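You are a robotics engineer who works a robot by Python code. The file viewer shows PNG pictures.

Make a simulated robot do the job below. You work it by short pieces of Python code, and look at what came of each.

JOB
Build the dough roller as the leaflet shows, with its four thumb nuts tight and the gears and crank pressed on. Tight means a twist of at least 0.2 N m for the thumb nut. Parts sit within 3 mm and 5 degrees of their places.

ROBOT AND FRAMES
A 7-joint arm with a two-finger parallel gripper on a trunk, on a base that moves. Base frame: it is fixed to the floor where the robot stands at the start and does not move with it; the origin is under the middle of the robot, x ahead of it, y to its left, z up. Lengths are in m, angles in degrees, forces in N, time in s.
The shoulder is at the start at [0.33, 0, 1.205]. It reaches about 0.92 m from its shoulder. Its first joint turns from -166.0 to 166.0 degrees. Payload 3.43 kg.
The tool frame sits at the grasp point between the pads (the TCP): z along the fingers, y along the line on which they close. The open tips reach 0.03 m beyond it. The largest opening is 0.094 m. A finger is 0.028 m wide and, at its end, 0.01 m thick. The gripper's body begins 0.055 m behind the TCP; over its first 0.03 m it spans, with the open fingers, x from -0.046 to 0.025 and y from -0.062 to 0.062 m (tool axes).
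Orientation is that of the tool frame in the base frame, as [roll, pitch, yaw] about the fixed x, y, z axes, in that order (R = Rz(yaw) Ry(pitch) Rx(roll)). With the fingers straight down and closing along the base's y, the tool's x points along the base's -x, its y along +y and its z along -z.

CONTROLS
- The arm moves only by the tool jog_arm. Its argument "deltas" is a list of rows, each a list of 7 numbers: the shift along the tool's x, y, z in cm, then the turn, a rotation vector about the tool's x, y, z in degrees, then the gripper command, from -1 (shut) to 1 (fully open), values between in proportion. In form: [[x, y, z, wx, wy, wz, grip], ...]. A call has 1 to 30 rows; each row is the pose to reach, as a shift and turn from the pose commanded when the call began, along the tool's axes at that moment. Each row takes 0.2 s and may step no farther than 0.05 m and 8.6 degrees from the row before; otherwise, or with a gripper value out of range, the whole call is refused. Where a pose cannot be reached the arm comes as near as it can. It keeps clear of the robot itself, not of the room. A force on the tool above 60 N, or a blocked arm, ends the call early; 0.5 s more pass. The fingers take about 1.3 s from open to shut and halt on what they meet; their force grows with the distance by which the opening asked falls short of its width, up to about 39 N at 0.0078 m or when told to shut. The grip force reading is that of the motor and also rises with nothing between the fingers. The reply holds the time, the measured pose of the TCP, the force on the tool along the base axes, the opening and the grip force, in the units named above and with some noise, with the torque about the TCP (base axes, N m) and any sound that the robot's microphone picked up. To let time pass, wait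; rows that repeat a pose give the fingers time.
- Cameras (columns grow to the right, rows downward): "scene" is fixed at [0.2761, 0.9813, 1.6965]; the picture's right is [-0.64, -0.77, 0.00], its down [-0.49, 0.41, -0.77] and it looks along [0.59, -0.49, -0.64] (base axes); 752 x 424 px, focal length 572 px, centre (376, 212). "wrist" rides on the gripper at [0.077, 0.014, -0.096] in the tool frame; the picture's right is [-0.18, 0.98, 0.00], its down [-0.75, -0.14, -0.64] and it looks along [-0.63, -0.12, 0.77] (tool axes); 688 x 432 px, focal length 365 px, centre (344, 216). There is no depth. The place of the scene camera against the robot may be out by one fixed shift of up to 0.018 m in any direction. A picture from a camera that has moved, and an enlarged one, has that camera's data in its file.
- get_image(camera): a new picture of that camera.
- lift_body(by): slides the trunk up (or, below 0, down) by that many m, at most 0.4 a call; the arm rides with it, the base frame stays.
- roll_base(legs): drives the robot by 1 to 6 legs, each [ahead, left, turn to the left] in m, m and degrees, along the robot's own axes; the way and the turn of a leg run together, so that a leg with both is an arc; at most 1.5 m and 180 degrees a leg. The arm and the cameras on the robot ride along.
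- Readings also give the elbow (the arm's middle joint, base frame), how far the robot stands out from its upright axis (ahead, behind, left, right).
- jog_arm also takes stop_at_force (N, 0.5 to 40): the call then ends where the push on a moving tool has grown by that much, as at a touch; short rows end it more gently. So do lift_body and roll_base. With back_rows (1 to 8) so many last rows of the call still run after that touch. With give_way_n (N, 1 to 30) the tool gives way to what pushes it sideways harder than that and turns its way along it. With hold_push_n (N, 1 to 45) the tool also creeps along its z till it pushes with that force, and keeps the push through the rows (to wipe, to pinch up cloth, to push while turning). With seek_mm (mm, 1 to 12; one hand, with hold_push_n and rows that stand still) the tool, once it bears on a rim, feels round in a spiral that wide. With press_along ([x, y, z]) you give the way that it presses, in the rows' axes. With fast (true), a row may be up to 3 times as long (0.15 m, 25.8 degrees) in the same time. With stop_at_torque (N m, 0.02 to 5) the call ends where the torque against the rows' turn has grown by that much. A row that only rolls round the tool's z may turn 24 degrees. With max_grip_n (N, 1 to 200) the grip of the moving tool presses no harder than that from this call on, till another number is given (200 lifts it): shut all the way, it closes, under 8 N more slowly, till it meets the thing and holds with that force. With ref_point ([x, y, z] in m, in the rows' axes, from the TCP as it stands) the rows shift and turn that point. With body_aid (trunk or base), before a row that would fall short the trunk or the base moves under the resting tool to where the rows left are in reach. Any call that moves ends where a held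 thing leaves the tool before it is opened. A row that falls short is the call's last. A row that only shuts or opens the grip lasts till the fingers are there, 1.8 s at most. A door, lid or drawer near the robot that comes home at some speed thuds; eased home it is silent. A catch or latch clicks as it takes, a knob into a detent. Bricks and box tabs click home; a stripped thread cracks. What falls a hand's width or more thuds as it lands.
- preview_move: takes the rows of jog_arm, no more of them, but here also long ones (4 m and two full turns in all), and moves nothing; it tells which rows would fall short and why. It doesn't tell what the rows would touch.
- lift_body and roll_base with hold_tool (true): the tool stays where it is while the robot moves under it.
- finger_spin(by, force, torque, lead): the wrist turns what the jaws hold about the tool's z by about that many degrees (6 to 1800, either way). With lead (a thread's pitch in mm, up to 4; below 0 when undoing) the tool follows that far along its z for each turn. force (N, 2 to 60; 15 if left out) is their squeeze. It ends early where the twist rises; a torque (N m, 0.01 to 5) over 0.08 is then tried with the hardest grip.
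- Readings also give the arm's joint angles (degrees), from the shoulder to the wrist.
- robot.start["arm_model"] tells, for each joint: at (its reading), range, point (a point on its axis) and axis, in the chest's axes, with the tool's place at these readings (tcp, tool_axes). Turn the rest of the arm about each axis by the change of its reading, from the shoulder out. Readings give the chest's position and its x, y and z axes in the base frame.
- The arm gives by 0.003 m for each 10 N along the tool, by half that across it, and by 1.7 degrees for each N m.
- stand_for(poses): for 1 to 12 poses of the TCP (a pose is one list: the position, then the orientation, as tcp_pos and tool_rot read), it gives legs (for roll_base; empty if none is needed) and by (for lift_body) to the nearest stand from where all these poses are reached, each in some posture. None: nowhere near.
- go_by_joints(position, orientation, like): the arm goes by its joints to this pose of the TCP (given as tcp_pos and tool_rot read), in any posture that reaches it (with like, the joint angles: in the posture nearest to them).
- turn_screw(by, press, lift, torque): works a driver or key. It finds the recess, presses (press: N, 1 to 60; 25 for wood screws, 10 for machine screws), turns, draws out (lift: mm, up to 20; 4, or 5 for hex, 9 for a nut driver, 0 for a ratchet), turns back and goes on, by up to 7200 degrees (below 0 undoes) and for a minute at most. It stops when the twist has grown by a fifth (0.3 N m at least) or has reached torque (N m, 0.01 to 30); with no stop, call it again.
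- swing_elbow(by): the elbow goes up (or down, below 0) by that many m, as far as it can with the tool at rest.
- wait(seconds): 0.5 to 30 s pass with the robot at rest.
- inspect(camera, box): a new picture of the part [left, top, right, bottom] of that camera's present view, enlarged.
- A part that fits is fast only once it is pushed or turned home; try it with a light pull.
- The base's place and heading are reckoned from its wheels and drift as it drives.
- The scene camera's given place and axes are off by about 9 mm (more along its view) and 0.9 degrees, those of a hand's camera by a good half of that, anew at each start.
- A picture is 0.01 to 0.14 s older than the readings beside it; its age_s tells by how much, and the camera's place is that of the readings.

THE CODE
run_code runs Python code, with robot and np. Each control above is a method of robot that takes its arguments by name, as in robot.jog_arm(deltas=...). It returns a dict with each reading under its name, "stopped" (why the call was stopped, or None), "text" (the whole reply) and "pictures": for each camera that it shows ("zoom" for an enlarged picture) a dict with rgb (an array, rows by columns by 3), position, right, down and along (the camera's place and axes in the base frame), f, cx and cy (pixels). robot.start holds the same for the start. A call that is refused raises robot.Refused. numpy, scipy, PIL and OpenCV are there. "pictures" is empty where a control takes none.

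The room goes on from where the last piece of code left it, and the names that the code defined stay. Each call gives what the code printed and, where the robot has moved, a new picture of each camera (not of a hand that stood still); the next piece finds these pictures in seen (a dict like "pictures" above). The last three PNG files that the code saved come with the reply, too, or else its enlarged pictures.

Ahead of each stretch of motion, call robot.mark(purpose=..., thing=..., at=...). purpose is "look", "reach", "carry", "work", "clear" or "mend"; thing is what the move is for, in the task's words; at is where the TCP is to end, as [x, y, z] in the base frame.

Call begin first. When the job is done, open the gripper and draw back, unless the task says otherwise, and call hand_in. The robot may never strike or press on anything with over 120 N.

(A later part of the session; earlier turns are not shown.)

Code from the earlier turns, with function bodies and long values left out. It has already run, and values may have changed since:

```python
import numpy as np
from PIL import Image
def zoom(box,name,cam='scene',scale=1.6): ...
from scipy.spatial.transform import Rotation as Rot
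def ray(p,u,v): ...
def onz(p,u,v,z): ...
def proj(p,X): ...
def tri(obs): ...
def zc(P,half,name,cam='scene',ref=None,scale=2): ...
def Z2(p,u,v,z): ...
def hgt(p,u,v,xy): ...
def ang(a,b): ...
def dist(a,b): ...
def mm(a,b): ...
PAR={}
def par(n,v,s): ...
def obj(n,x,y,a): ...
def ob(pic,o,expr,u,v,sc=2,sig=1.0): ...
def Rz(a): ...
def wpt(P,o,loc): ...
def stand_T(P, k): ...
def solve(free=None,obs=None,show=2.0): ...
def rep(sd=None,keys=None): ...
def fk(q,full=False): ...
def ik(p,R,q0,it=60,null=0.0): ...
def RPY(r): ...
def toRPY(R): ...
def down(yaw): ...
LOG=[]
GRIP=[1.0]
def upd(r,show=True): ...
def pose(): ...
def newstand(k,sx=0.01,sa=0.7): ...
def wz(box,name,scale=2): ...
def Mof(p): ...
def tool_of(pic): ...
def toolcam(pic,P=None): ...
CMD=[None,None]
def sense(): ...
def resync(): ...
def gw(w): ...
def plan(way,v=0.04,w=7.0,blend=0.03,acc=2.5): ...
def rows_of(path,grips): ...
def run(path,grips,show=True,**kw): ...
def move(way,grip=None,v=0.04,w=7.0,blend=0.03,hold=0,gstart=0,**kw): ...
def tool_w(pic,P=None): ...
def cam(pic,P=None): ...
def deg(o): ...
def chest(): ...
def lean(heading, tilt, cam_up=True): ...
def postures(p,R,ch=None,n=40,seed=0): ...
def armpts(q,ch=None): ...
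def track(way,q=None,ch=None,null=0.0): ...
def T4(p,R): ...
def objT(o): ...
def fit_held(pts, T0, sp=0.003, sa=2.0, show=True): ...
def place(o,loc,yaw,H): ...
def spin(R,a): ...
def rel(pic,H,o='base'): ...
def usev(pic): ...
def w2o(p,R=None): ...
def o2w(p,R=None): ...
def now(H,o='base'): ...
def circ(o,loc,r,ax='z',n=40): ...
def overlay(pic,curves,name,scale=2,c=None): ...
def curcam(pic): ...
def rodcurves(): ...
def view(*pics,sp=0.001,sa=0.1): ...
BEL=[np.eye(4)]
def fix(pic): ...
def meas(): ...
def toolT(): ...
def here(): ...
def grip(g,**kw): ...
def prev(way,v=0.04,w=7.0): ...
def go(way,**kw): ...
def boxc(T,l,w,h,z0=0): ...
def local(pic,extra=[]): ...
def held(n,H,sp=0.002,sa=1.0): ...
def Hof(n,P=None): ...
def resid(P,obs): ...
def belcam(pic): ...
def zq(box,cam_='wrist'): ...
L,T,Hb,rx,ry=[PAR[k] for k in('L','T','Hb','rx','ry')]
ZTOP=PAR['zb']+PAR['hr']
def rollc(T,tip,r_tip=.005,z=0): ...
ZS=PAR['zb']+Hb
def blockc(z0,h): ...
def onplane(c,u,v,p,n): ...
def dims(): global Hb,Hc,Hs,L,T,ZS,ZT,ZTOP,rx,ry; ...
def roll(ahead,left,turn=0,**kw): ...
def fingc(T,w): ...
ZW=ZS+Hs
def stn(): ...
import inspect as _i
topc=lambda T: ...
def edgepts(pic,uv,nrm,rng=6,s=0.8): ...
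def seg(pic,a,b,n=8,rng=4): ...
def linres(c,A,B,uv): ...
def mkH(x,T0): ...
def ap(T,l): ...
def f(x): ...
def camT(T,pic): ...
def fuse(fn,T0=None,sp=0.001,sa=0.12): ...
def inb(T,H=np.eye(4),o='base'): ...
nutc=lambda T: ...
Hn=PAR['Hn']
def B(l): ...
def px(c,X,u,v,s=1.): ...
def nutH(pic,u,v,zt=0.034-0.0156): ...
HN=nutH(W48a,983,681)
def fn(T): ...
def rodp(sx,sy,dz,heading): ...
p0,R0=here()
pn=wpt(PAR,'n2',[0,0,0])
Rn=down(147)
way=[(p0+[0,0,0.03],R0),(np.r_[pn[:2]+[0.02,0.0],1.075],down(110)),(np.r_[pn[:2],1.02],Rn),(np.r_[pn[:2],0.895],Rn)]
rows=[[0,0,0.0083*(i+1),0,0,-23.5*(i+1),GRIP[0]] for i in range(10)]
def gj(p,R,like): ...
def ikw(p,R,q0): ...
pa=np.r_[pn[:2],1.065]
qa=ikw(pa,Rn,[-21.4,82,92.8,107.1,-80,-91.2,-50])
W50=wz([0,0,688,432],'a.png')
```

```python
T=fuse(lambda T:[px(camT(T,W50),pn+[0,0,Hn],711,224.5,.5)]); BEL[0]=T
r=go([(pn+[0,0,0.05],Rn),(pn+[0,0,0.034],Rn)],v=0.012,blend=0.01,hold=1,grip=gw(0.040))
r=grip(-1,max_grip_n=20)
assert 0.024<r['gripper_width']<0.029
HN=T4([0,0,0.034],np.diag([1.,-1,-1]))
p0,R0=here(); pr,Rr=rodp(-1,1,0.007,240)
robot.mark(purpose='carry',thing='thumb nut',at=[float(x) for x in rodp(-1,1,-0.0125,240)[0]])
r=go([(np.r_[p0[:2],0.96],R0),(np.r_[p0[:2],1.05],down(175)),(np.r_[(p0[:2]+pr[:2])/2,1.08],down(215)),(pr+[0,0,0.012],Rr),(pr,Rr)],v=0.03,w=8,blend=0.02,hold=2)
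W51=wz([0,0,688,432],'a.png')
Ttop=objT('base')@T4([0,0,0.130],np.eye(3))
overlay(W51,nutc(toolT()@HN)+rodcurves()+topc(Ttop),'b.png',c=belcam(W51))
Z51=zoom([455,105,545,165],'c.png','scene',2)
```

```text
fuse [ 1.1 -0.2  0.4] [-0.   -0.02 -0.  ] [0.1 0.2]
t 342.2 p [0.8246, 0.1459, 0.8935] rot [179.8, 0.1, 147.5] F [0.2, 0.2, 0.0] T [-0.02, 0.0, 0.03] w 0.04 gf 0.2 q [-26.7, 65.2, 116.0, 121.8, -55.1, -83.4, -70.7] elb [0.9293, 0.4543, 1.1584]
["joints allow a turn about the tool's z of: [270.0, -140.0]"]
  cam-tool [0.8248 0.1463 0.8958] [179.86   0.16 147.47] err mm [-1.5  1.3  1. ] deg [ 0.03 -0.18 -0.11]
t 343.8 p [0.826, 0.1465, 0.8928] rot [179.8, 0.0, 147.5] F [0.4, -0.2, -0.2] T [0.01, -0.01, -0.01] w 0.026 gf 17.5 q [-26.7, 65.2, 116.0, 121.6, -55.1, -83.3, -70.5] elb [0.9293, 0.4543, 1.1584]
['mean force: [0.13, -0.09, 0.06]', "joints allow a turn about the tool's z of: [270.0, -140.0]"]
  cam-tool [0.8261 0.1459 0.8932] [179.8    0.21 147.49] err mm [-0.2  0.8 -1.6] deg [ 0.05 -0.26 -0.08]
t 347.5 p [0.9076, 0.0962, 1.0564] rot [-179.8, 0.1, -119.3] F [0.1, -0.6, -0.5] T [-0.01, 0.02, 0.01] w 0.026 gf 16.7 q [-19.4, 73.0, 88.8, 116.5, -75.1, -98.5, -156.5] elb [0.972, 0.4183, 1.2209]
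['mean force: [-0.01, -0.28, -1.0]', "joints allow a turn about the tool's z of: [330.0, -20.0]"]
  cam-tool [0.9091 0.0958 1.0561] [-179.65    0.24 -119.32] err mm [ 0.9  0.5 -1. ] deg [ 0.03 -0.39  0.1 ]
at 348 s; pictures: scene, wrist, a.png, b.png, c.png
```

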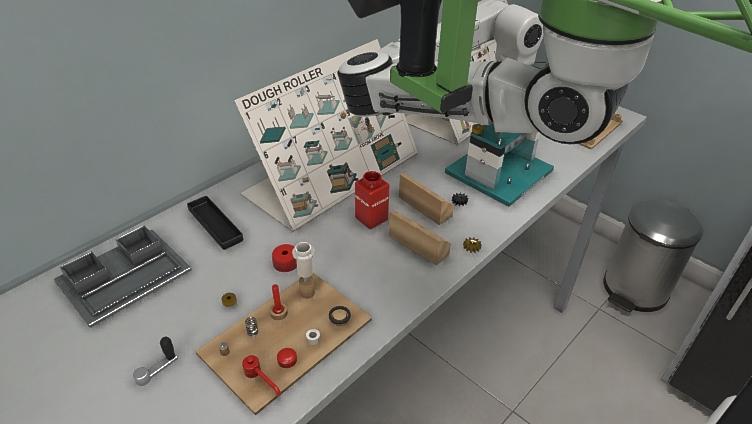

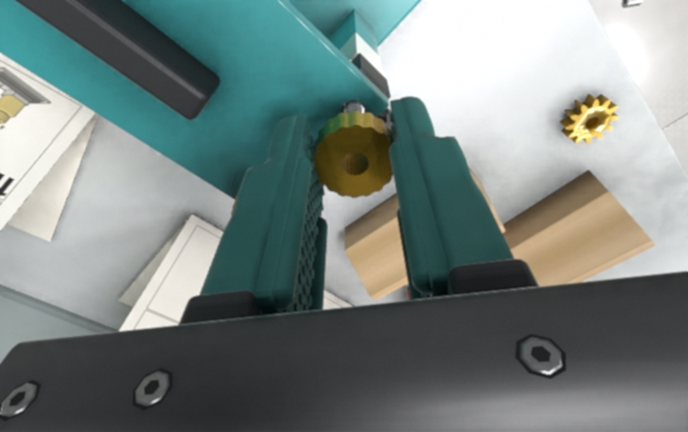

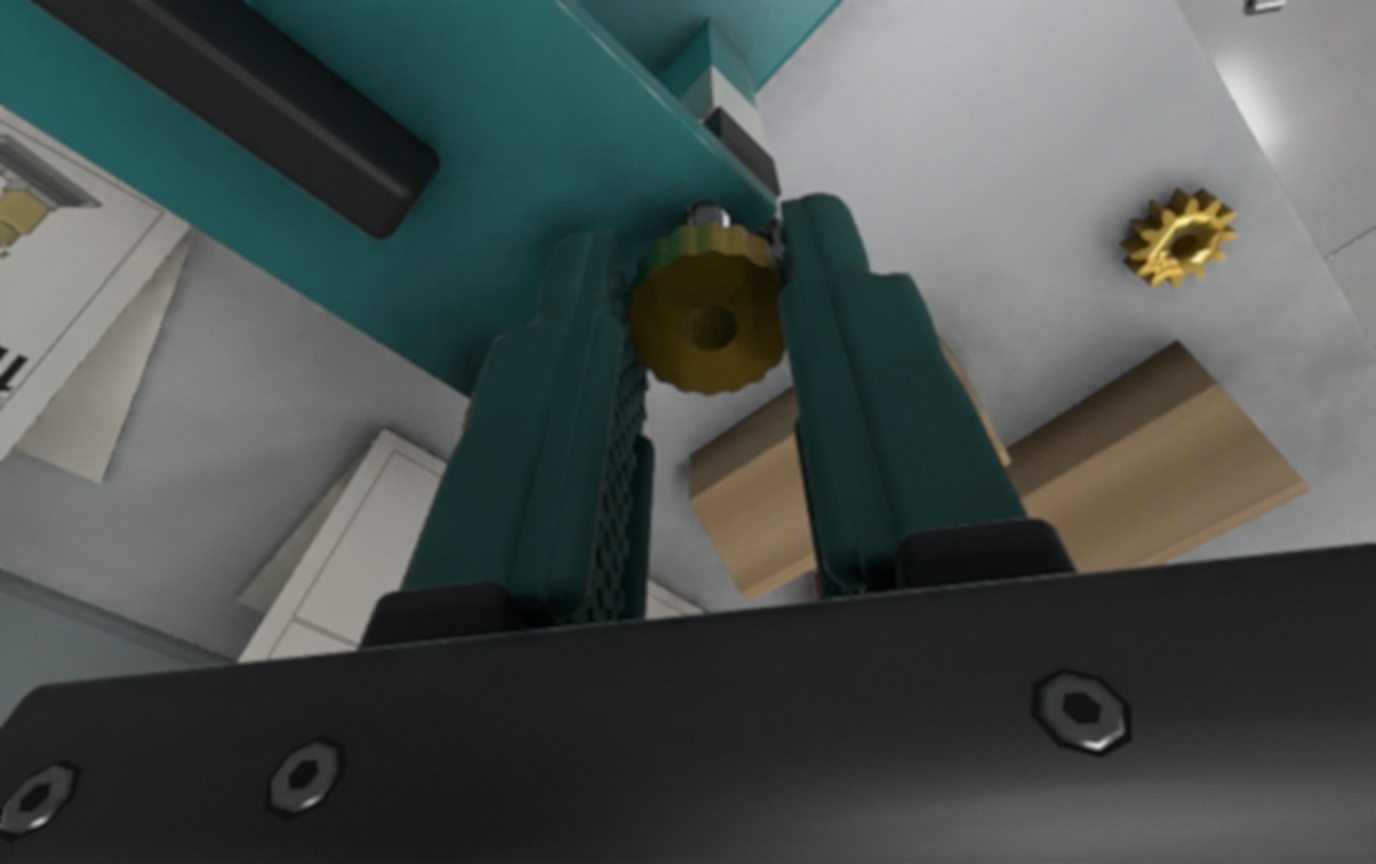

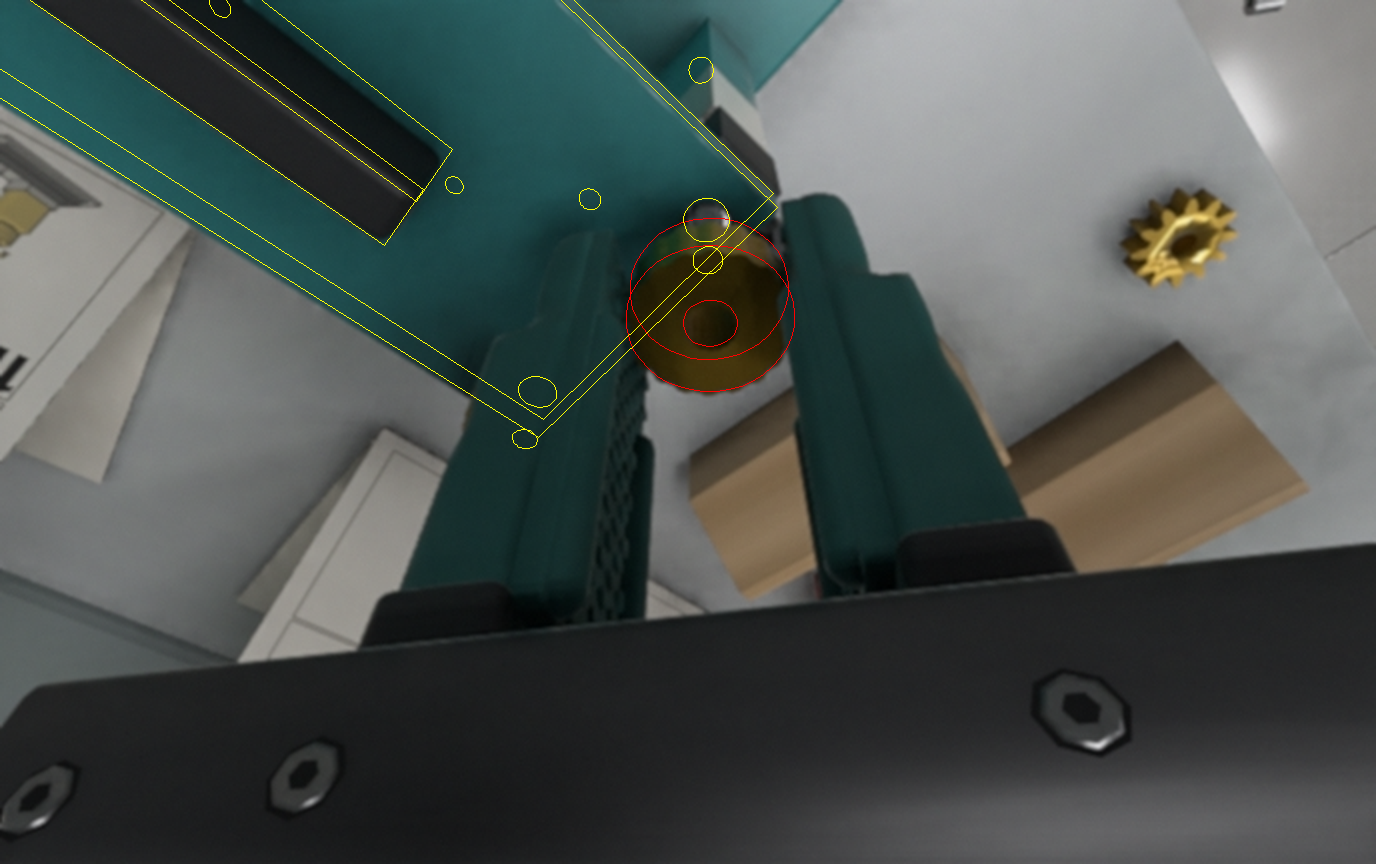

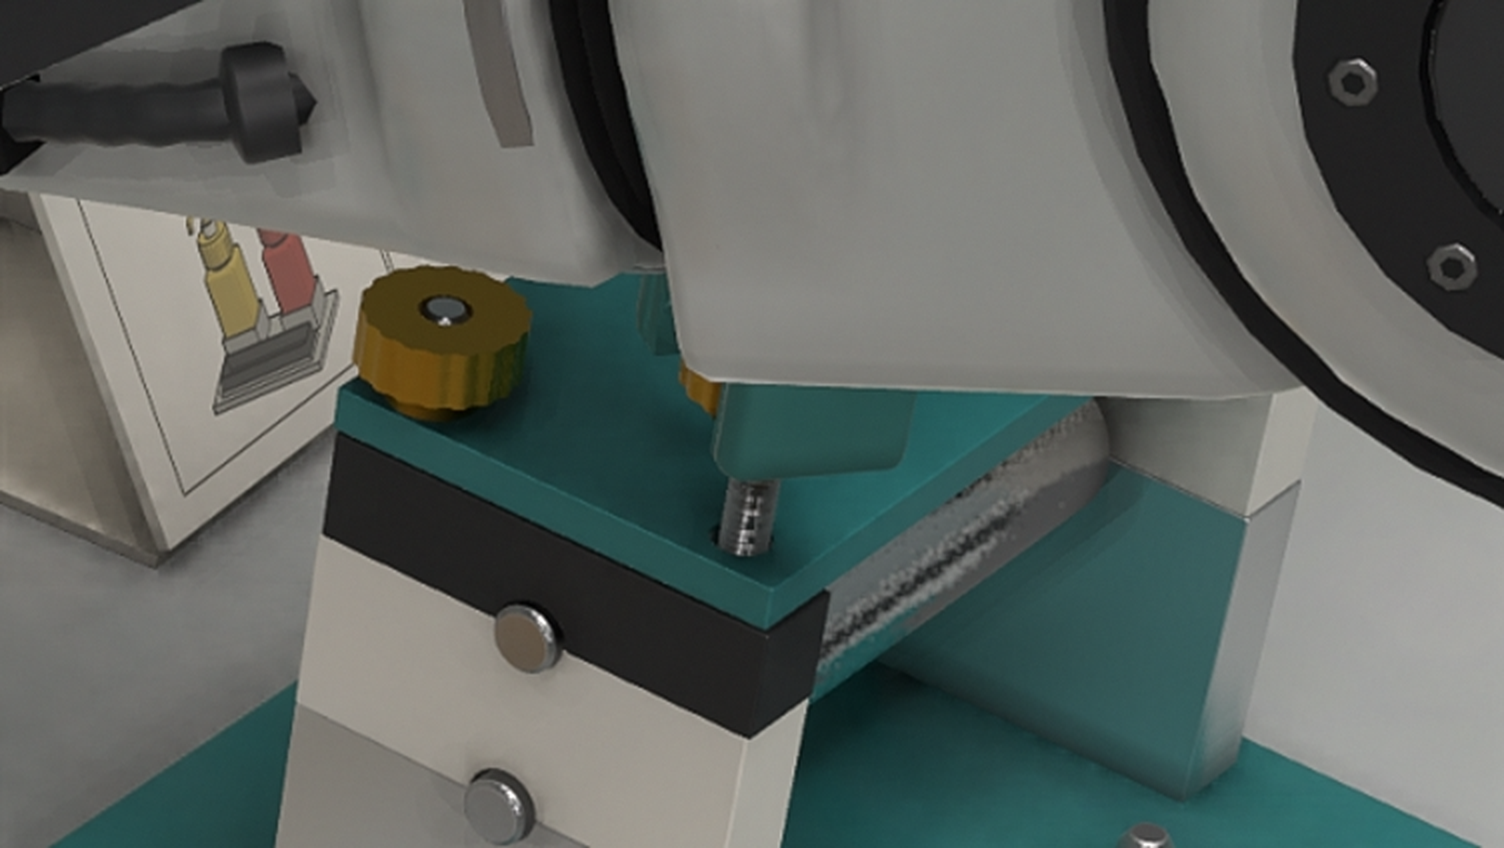

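```python
W51a=wz([260,5,450,205],'a.png'); W51g=wz([540,80,650,160],'b.png')
overlay(W51a,nutc(toolT()@HN)+[(circ('base',[-rx,ry,z],.0039),'yellow') for z in(0.138,0.142,0.146)]+[(np.array([B([-PAR['L']/2,ry-PAR['T']/2,z]) for z in(PAR['zb'],ZS,ZW)]),'cyan')]+[(np.array([B([-PAR['L']/2,ry-PAR['T']/2,z])]),'cyan') for z in(PAR['zb'],ZS,ZW)],'c.png',c=belcam(W51a))
```

```text
at 348 s; pictures: a.png, b.png, c.png
```

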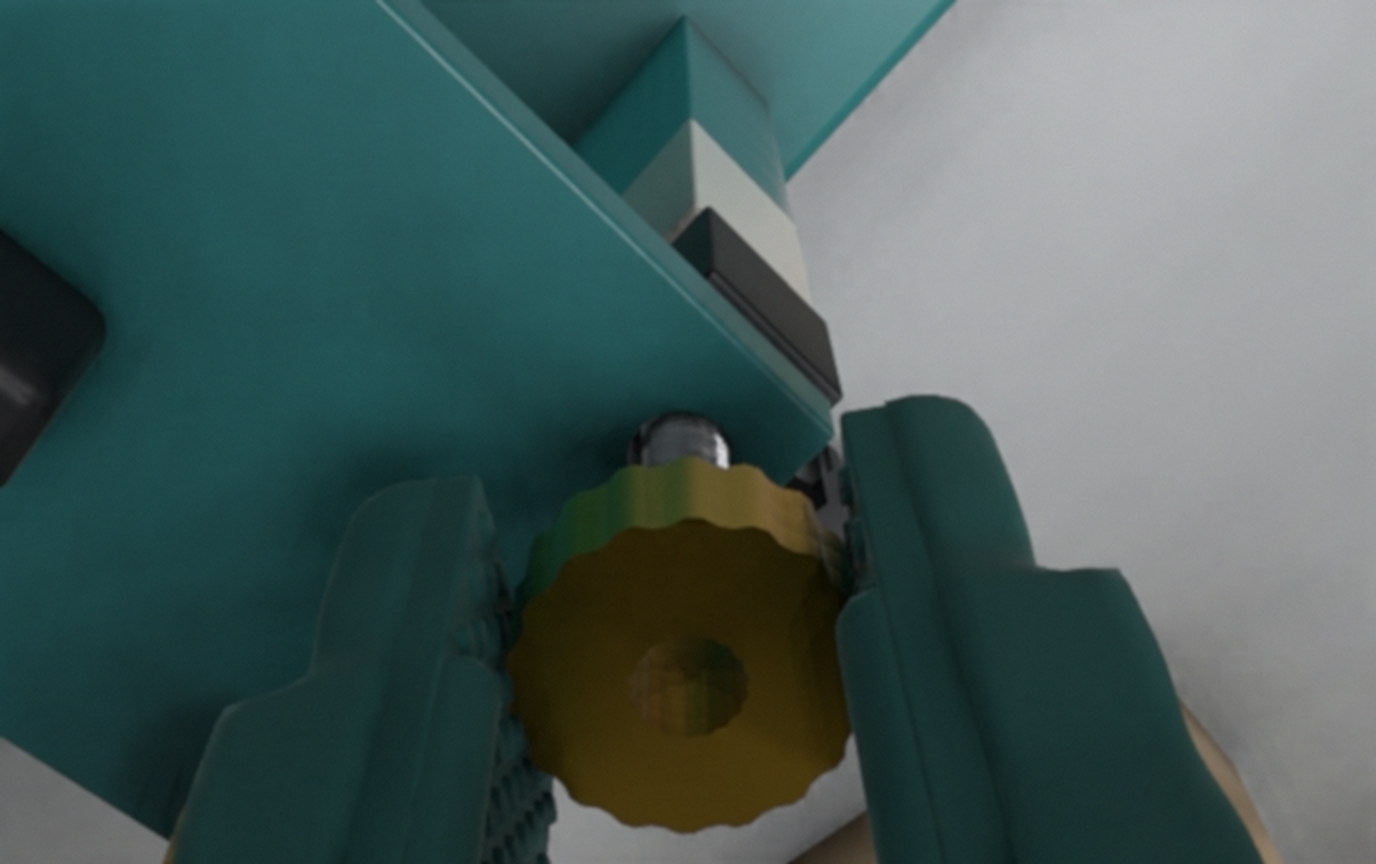

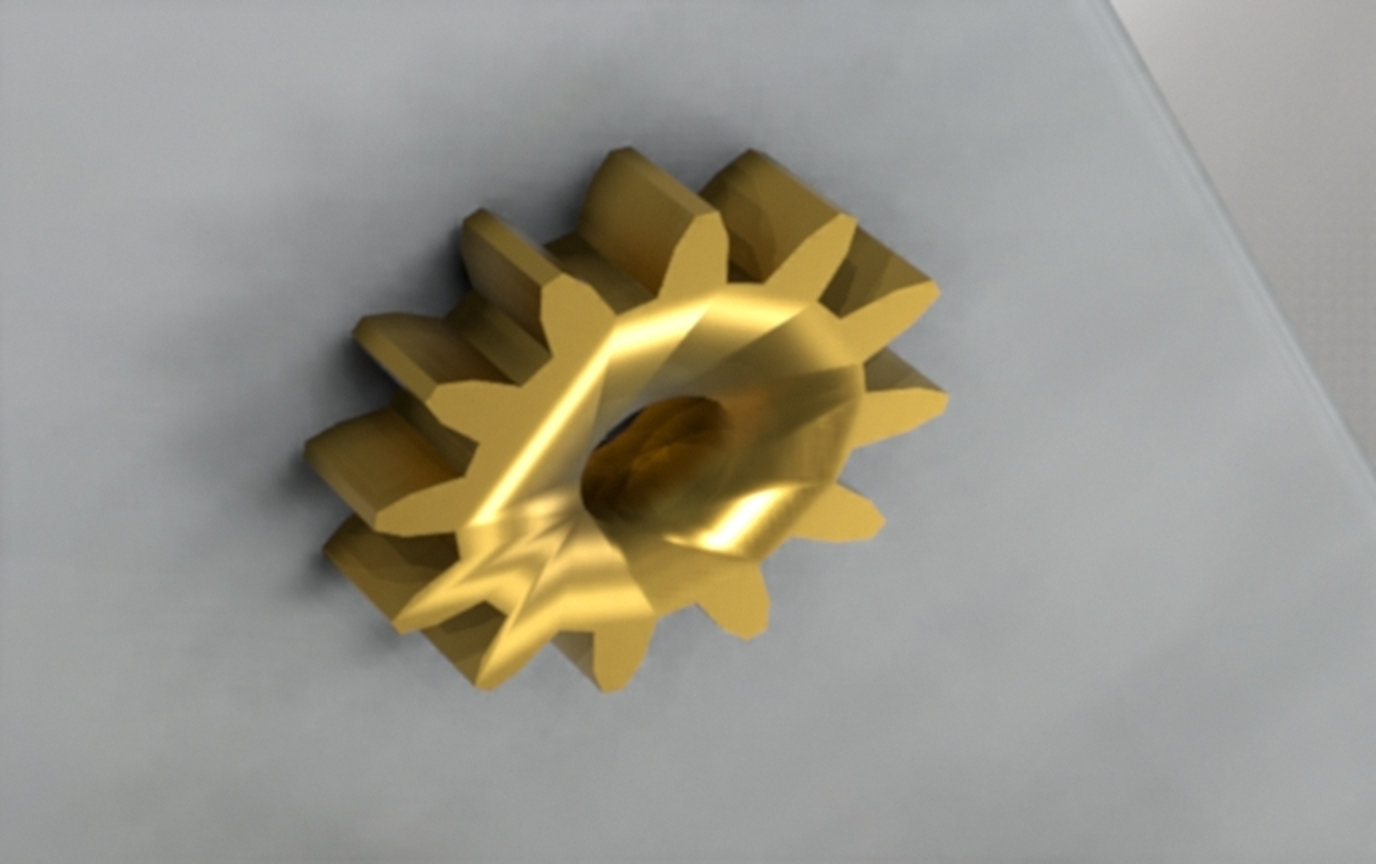

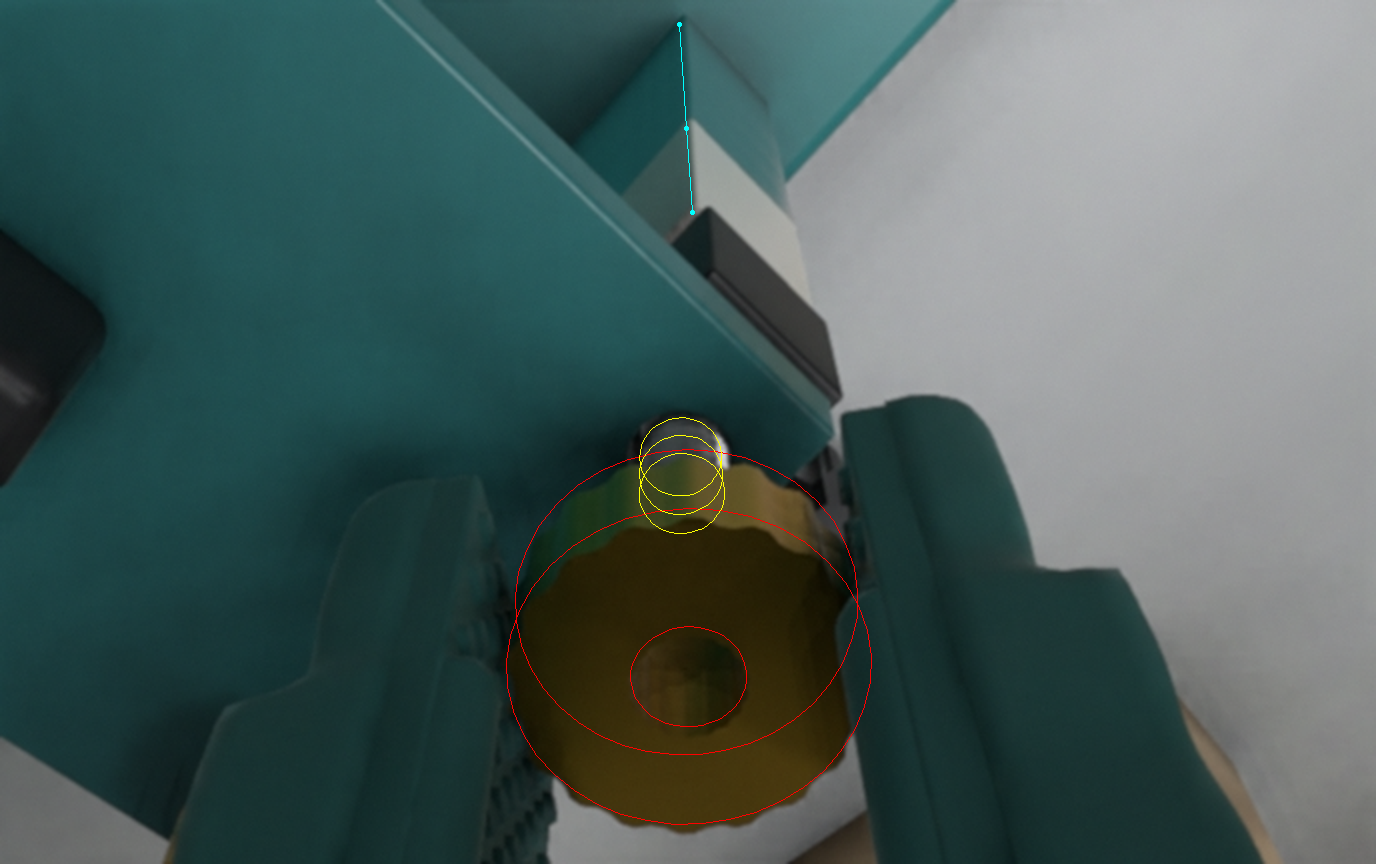

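```python
HN=nutH(W51a,690,686,0.018)
hx=down(240)[:,0]
def fn(T):
    c=camT(T,W51a)
    return [px(c,B([-rx,ry,0.138])+hx*0.004,685,414,1),px(c,B([-PAR['L']/2,ry-PAR['T']/2,PAR['zb']]),684,17,3),px(c,B([-PAR['L']/2,ry-PAR['T']/2,ZS]),692,120,3),
            px(camT(T,W51),B([0.0063,0.0333,0.1575]),384,237,2)]
T=fuse(fn); inb(T,HN); BEL[0]=T
view(W51,W51a,W51g); TW51=T.copy()
pe=B([-rx,ry,ZTOP-0.0145+HN[2,3]])
r=go([rodp(-1,1,0.002,240),rodp(-1,1,-0.004,240),((pe+rodp(-1,1,-0.0145,240)[0])/2,down(240))],v=0.003,blend=0.001,stop_at_force=4,hold=1)
inb(BEL[0],HN); inb(meas(),HN)
W52=wz([260,5,450,205],'a.png')
```

```text
nut in tool [-0.5  0.  18. ]
fuse [ 0.7 -0.7 -0.2] [0.02 0.02 0.  ] [-0.6 -0.1  0.8 -0.1  0.8  0.3  0.2  0.2]
in base [-28.7  80.3 161.7] [   0.22    0.15 -126.93]
STOPPED: stopped in row 10: the force on the tool changed by as much as was asked; the commanded pose now lies on the row's line, as far along as the tool got
t 350.1 p [0.9082, 0.0948, 1.0369] rot [179.5, 0.1, -119.4] F [-1.2, 0.2, 1.3] T [0.05, 0.02, 0.04] w 0.026 gf 16.5 q [-19.5, 72.0, 91.1, 115.4, -73.6, -97.0, -155.8] elb [0.9636, 0.417, 1.2134]
["joints allow a turn about the tool's z of: [330.0, -20.0]", "stopped in row 10: the force on the tool changed by as much as was asked; the commanded pose now lies on the row's line, as far along as the tool got"]
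  cam-tool [0.9085 0.0953 1.0372] [ 179.65    0.31 -119.24] err mm [0. 0. 0.] deg [0. 0. 0.]
in base [-29.9  80.2 142.7] [   0.      0.   -127.04]
in base [-29.7  80.5 142.7] [  -0.45    0.19 -126.94]
at 350 s; pictures: scene, wrist, a.png
```

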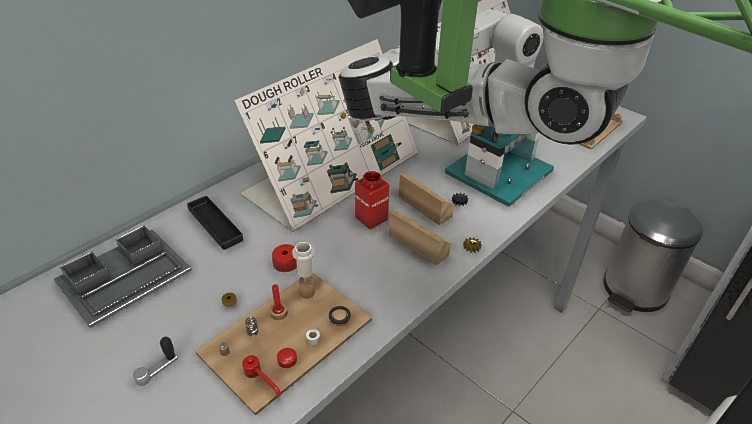

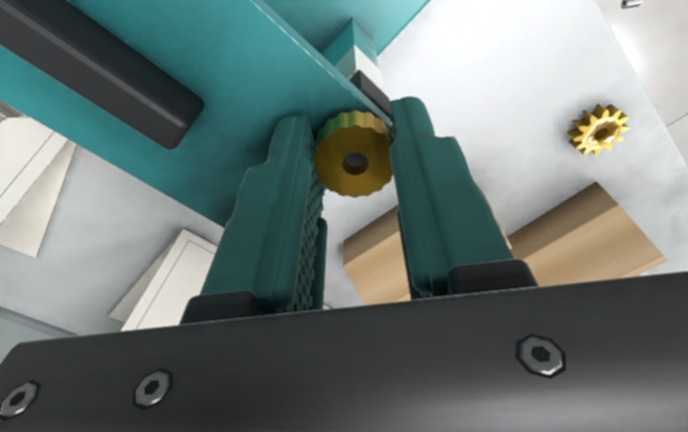

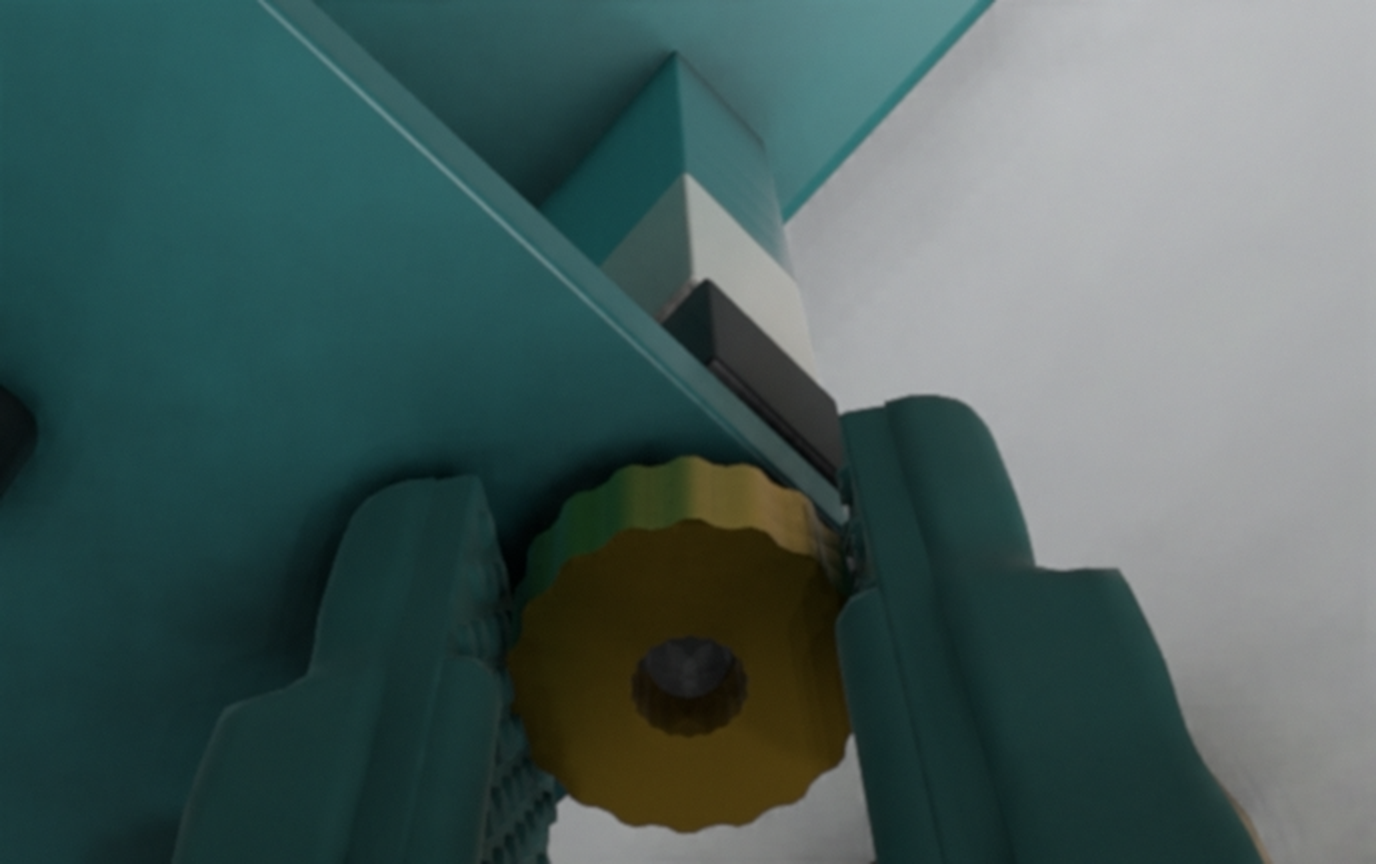

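```python
def turn(ang,lead=0.00125,w=23.5,g=None,pre=None,post=None,show=True,**kw):
    # roll about the tool's z by ang; pre/post: grip values set before/after
    n=1
    while True:
        sp=np.array([min(1,(i+.7)/1.5,(n-i-.3)/1.5) for i in range(n)])
        if sp.sum()*w>=abs(ang): break
        n+=1
    a=np.cumsum(sp)/sp.sum()*ang; g=(GRIP[0] if pre is None else pre); rows=[]
    if pre is not None: rows.append([0,0,0,0,0,0,pre])
    rows+=[[0,0,float(x/360*lead*100),0,0,float(x),g] for x in a]
    if post is not None: rows.append(rows[-1][:6]+[post])
    r=upd(robot.jog_arm(deltas=rows,**kw),show); sense()
    GRIP[0]=g if (post is None or r.get('stopped')) else post
    if r.get('stopped'): BEL[0]=meas()
    else: BEL[0]=BEL[0]@T4([0,0,ang/360*lead],Rot.from_euler('z',ang,degrees=True).as_matrix())
    return r
robot.mark(purpose='work',thing='thumb nut',at=[float(x) for x in here()[0]-[0,0,0.0045]])
r=turn(312,stop_at_torque=0.15); inb(meas(),HN);
```

```text
t 353.4 p [0.9071, 0.0957, 1.0352] rot [-179.9, 0.4, -71.6] F [1.6, 2.5, -1.9] T [0.04, -0.02, -0.02] w 0.0257 gf 18.3 q [-15.8, 91.7, 105.6, 115.1, -85.0, -75.6, 151.8] elb [0.988, 0.4025, 1.3254]
["joints allow a turn about the tool's z of: [20.0, -330.0]"]
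in base [-31.   81.5 141.4] [  0.11   0.52 -79.18]
at 353 s; pictures: scene, wrist
```

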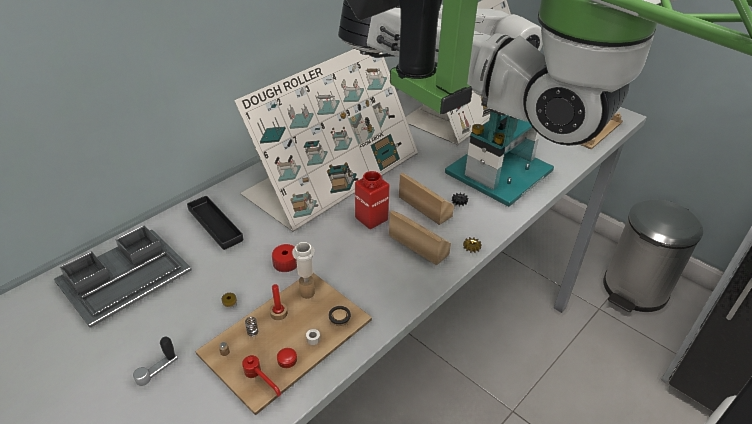

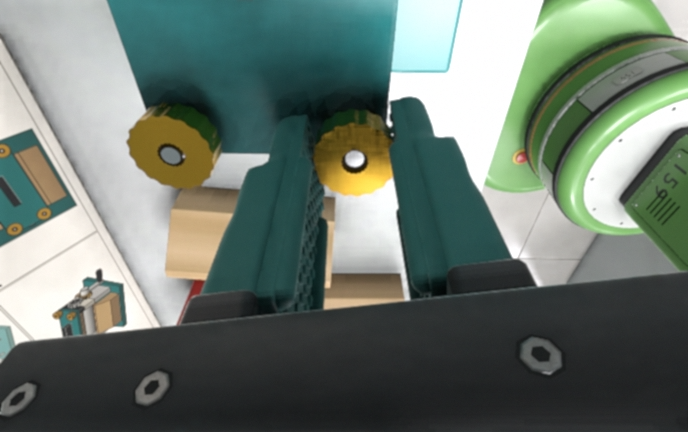

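```python
for k in range(2):
    r=turn(-312,lead=0,pre=gw(0.036),post=-1)
    if r.get('stopped') or r['elbow'][2]<1.12: break
    r=turn(312,stop_at_torque=0.15); inb(meas(),HN)
    if r.get('stopped'): break
```

```text
t 358.6 p [0.9076, 0.0958, 1.0352] rot [179.6, 0.1, -119.3] F [-1.0, -0.1, 0.0] T [0.03, -0.02, -0.01] w 0.0263 gf 16.3 q [-19.8, 71.8, 91.2, 115.4, -73.3, -96.8, -155.7] elb [0.964, 0.4207, 1.2133]
["joints allow a turn about the tool's z of: [330.0, -20.0]"]
t 362.0 p [0.9077, 0.0949, 1.0352] rot [179.9, 0.6, -71.3] F [-0.3, 3.9, 1.7] T [0.05, 0.0, 0.05] w 0.0263 gf 16.6 q [-15.6, 91.8, 106.1, 114.7, -85.1, -75.2, 151.7] elb [0.9835, 0.4016, 1.3306]
["joints allow a turn about the tool's z of: [20.0, -330.0]"]
in base [-31.   80.9 140.8] [ -0.09   0.74 -78.93]
t 367.2 p [0.9073, 0.0949, 1.0332] rot [179.5, -0.1, -119.3] F [-2.8, 2.2, 1.5] T [-0.01, -0.03, 0.03] w 0.0258 gf 18.3 q [-19.6, 72.3, 91.6, 115.2, -73.8, -96.2, -155.9] elb [0.9653, 0.4175, 1.214]
["joints allow a turn about the tool's z of: [330.0, -20.0]"]
t 370.7 p [0.9078, 0.0948, 1.0329] rot [180.0, 0.5, -71.6] F [0.9, 4.2, 1.0] T [0.03, 0.01, 0.0] w 0.0257 gf 17.7 q [-15.4, 90.0, 107.0, 114.1, -83.1, -75.0, 151.9] elb [0.9913, 0.3991, 1.3296]
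["joints allow a turn about the tool's z of: [20.0, -330.0]"]
in base [-30.8  80.5 139.3] [  0.02   0.56 -79.2 ]
at 371 s; pictures: scene, wrist
```

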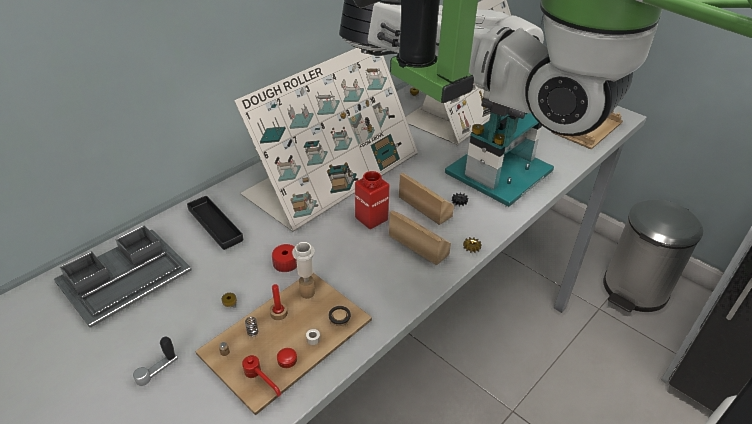

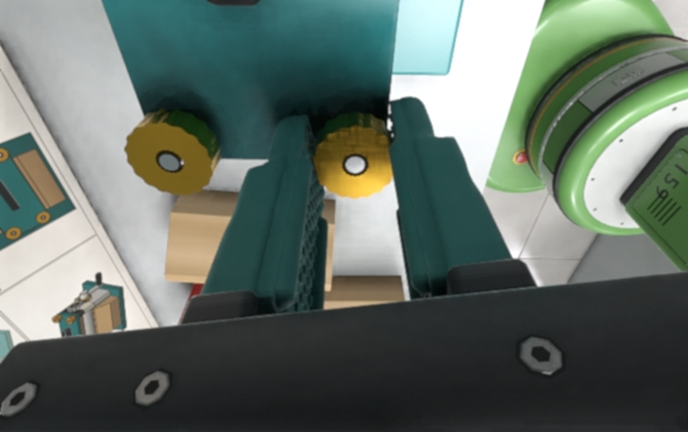

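```python
r=turn(-312,lead=0,pre=gw(0.036),post=-1,max_grip_n=30)
r=turn(312,w=15,stop_at_torque=0.28); inb(meas(),HN); print(r['text'])
```

```text
t 375.9 p [0.9075, 0.0947, 1.0327] rot [179.6, 0.4, -119.3] F [-1.9, 0.2, 0.7] T [-0.01, 0.03, 0.0] w 0.0259 gf 26.6 q [-20.0, 66.6, 89.4, 114.9, -69.0, -100.7, -153.7] elb [0.9549, 0.4163, 1.1923]
["joints allow a turn about the tool's z of: [330.0, -20.0]"]
STOPPED: stopped in row 19: the torque grew by the amount asked; the commanded pose is now the measured one
t 381.6 p [0.9078, 0.0947, 1.0312] rot [-179.7, 0.5, -13.4] F [-0.6, 1.0, 1.7] T [0.0, 0.01, -0.15] w 0.0256 gf 25.1 q [-16.3, 86.6, 106.0, 113.7, -80.7, -77.2, 94.4] elb [0.99, 0.403, 1.3168]
["joints allow a turn about the tool's z of: [80.0, -280.0]", 'stopped in row 19: the torque grew by the amount asked; the commanded pose is now the measured one']
in base [-31.   80.3 137.3] [  0.28   0.59 -21.02]
time: 381.6
tcp_pos: [0.9078, 0.0947, 1.0312]
tool_rot: [-179.7, 0.5, -13.4]
contact_force: [-0.6, 1.0, 1.7]
torque: [0.0, 0.01, -0.15]
gripper_width: 0.0256
grasp_force: 25.1
joint angles: [-16.3, 86.6, 106.0, 113.7, -80.7, -77.2, 94.4]
elbow: [0.99, 0.403, 1.3168]
joints allow a turn about the tool's z of: [80.0, -280.0]
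trunk travel left (down, up): [-0.545, 0.065]
robot x, y, heading: [0.2895, 0.338, 0.0]
stands out: [0.77, 0.45, 0.292, 0.295]
chest position: [0.6209, 0.3366, 1.3498]
chest axes: [[1.0, -0.0023, -0.0002], [0.0023, 1.0, 0.0], [0.0002, 0.0, 1.0]]
stopped in row 19: the torque grew by the amount asked; the commanded pose is now the measured one
at 382 s; pictures: scene, wrist
```

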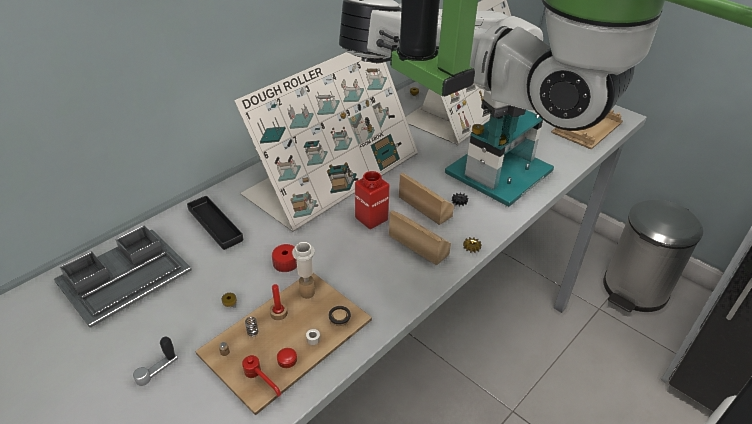

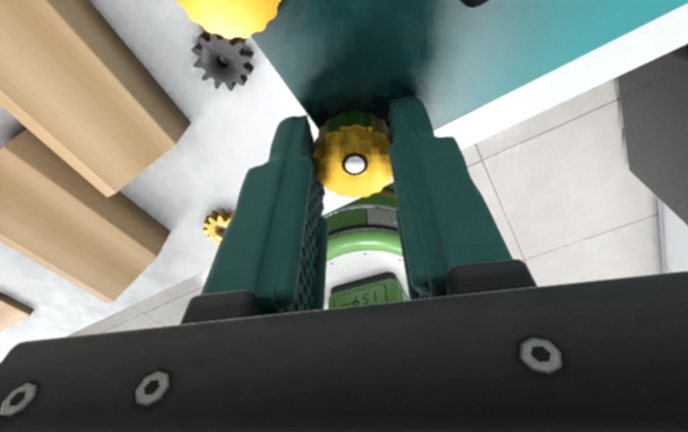

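```python
def snug(ang,n=4,hold=2,**kw):
    rows=[[0,0,0,0,0,ang*(i+1)/n,GRIP[0]] for i in range(n)]+[[0,0,0,0,0,ang,GRIP[0]]]*hold
    r=upd(robot.jog_arm(deltas=rows,**kw)); sense(); BEL[0]=meas(); return r
Wb=zq([280,100,430,200]); r=snug(8); Wc=zq([280,100,430,200])
Image.fromarray(np.hstack([Wb['rgb'],Wc['rgb']])).save('a.png')
```

```text
t 382.8 p [0.9077, 0.0947, 1.0312] rot [-179.7, 0.3, -20.7] F [3.3, 0.5, 2.2] T [0.03, -0.02, 0.24] w 0.0256 gf 25.2 q [-16.1, 86.8, 106.1, 113.8, -80.6, -77.0, 101.4] elb [0.9886, 0.4032, 1.3202]
['mean force: [2.86, 1.53, 1.58]', "joints allow a turn about the tool's z of: [70.0, -290.0]"]
at 383 s; pictures: scene, wrist, a.png
```

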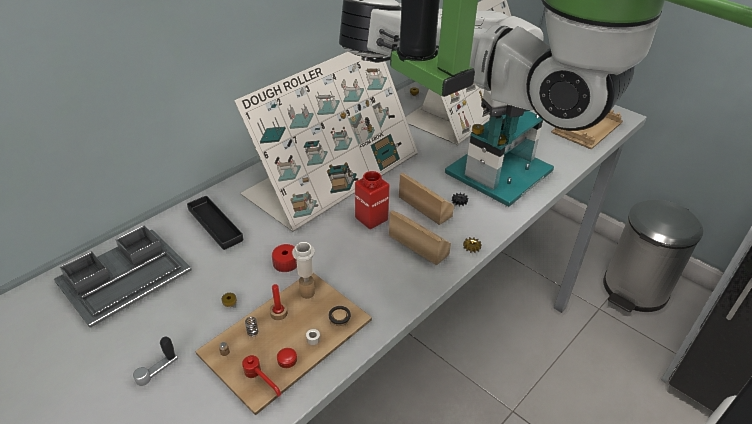

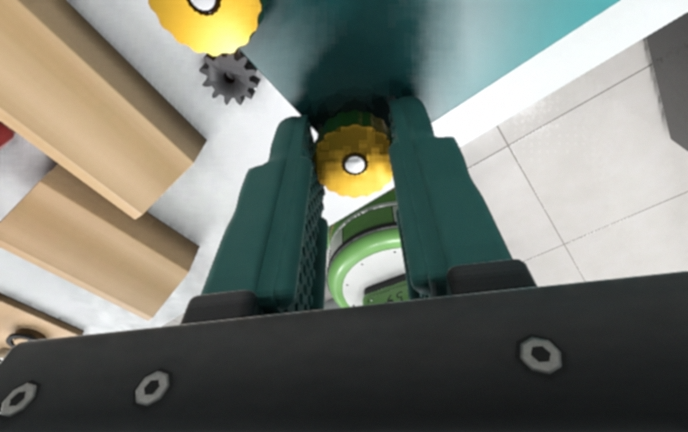

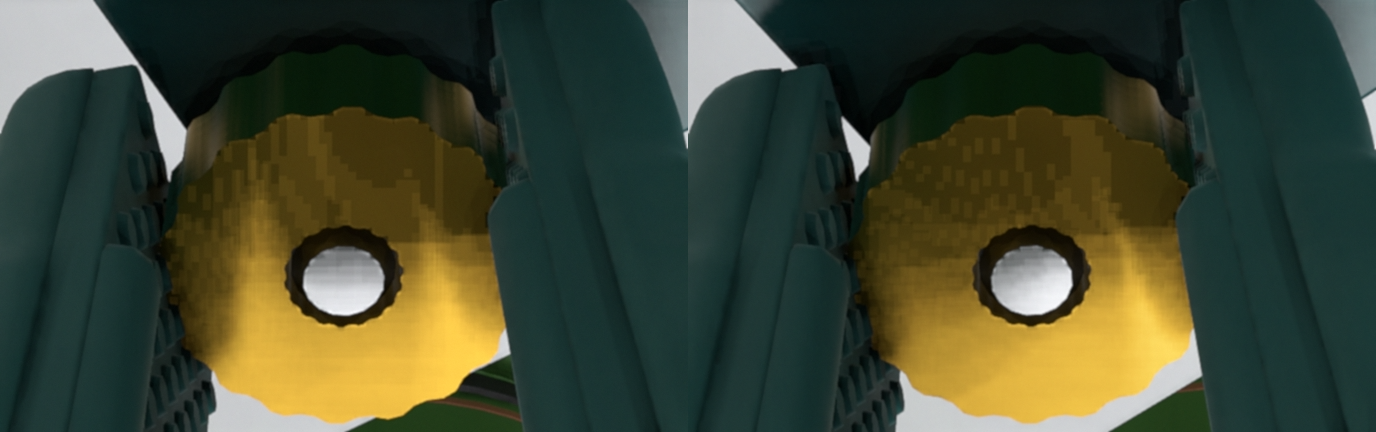

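```python
Wb=zq([280,100,430,200]); r=snug(10,n=5); Wc=zq([280,100,430,200])
Image.fromarray(np.hstack([Wb['rgb'],Wc['rgb']])).save('a.png')
```

```text
t 384.3 p [0.9076, 0.0948, 1.0312] rot [-179.8, 0.3, -30.6] F [1.1, -1.5, 0.5] T [-0.03, -0.03, 0.28] w 0.0256 gf 24.5 q [-15.9, 88.3, 106.7, 114.1, -81.6, -75.8, 111.0] elb [0.989, 0.4015, 1.3259]
['mean force: [1.95, -2.43, 0.78]', "joints allow a turn about the tool's z of: [60.0, -300.0]"]
at 384 s; pictures: scene, wrist, a.png
```

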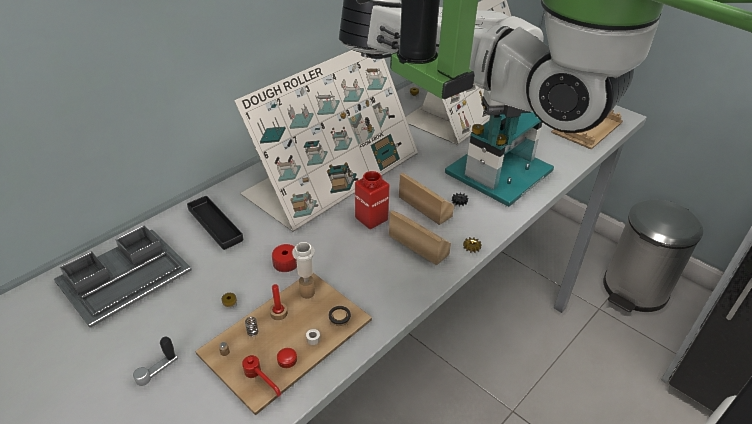

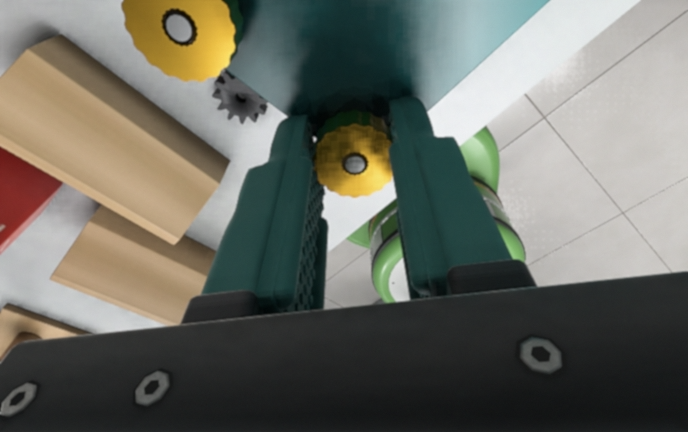

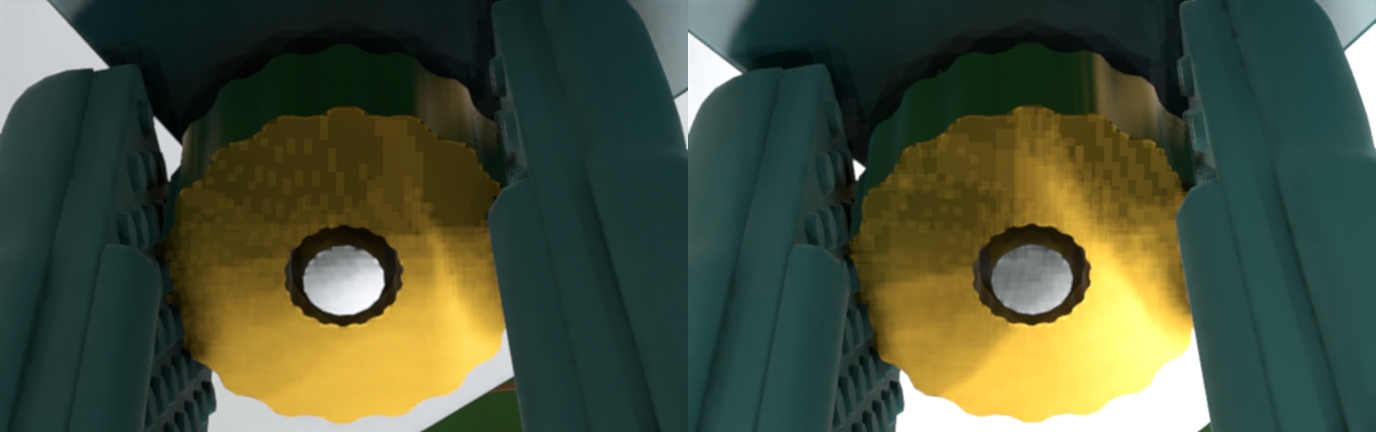

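```python
Wb=zq([280,100,430,200]); r=snug(14,n=4); Wc=zq([280,100,430,200])
Image.fromarray(np.hstack([Wb['rgb'],Wc['rgb']])).save('a.png')
p0,R0=here(); pn=wpt(PAR,'n3',[0,0,0])
for h in (97,187,140):
    CMD[0],CMD[1]=w2o(p0,R0)
    q=track([w2o(p,R) for p,R in [(p0+[0,0,0.04],R0),(np.array([0.95,0.4,1.09]),down(60)),(np.r_[pn[:2],1.07],down(h)),(np.r_[pn[:2],0.895],down(h))]])
Zn=zoom([180,230,380,380],'b.png','scene',2)
```

```text
t 385.6 p [0.9077, 0.0948, 1.0312] rot [-179.9, 0.6, -44.3] F [-1.2, -1.2, -0.7] T [-0.01, -0.03, 0.19] w 0.0256 gf 25.6 q [-15.7, 88.7, 107.0, 113.9, -81.9, -75.5, 124.7] elb [0.9881, 0.4007, 1.3265]
['mean force: [-0.21, -1.1, 0.19]', "joints allow a turn about the tool's z of: [40.0, -310.0]"]
[-84.  77. 114.  65. -88. -63.  99.] {'sh': array([0.62, 0.34, 1.35]), 'el': array([0.69, 0.69, 1.25]), 'f0': array([0.77, 0.75, 1.2 ]), 'f6': array([0.96, 0.81, 1.1 ]), 'wr': array([0.98, 0.75, 1.1 ]), 'tcp': array([0.98, 0.75, 0.89])}
[-84.  77. 114.  65. -89. -63.   9.] {'sh': array([0.62, 0.34, 1.35]), 'el': array([0.69, 0.69, 1.25]), 'f0': array([0.77, 0.75, 1.2 ]), 'f6': array([0.96, 0.81, 1.1 ]), 'wr': array([0.98, 0.75, 1.1 ]), 'tcp': array([0.98, 0.75, 0.89])}
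[-84.  77. 114.  65. -88. -63.  56.] {'sh': array([0.62, 0.34, 1.35]), 'el': array([0.69, 0.69, 1.25]), 'f0': array([0.77, 0.75, 1.2 ]), 'f6': array([0.96, 0.81, 1.1 ]), 'wr': array([0.98, 0.75, 1.1 ]), 'tcp': array([0.98, 0.75, 0.89])}
at 386 s; pictures: scene, wrist, a.png, b.png
```

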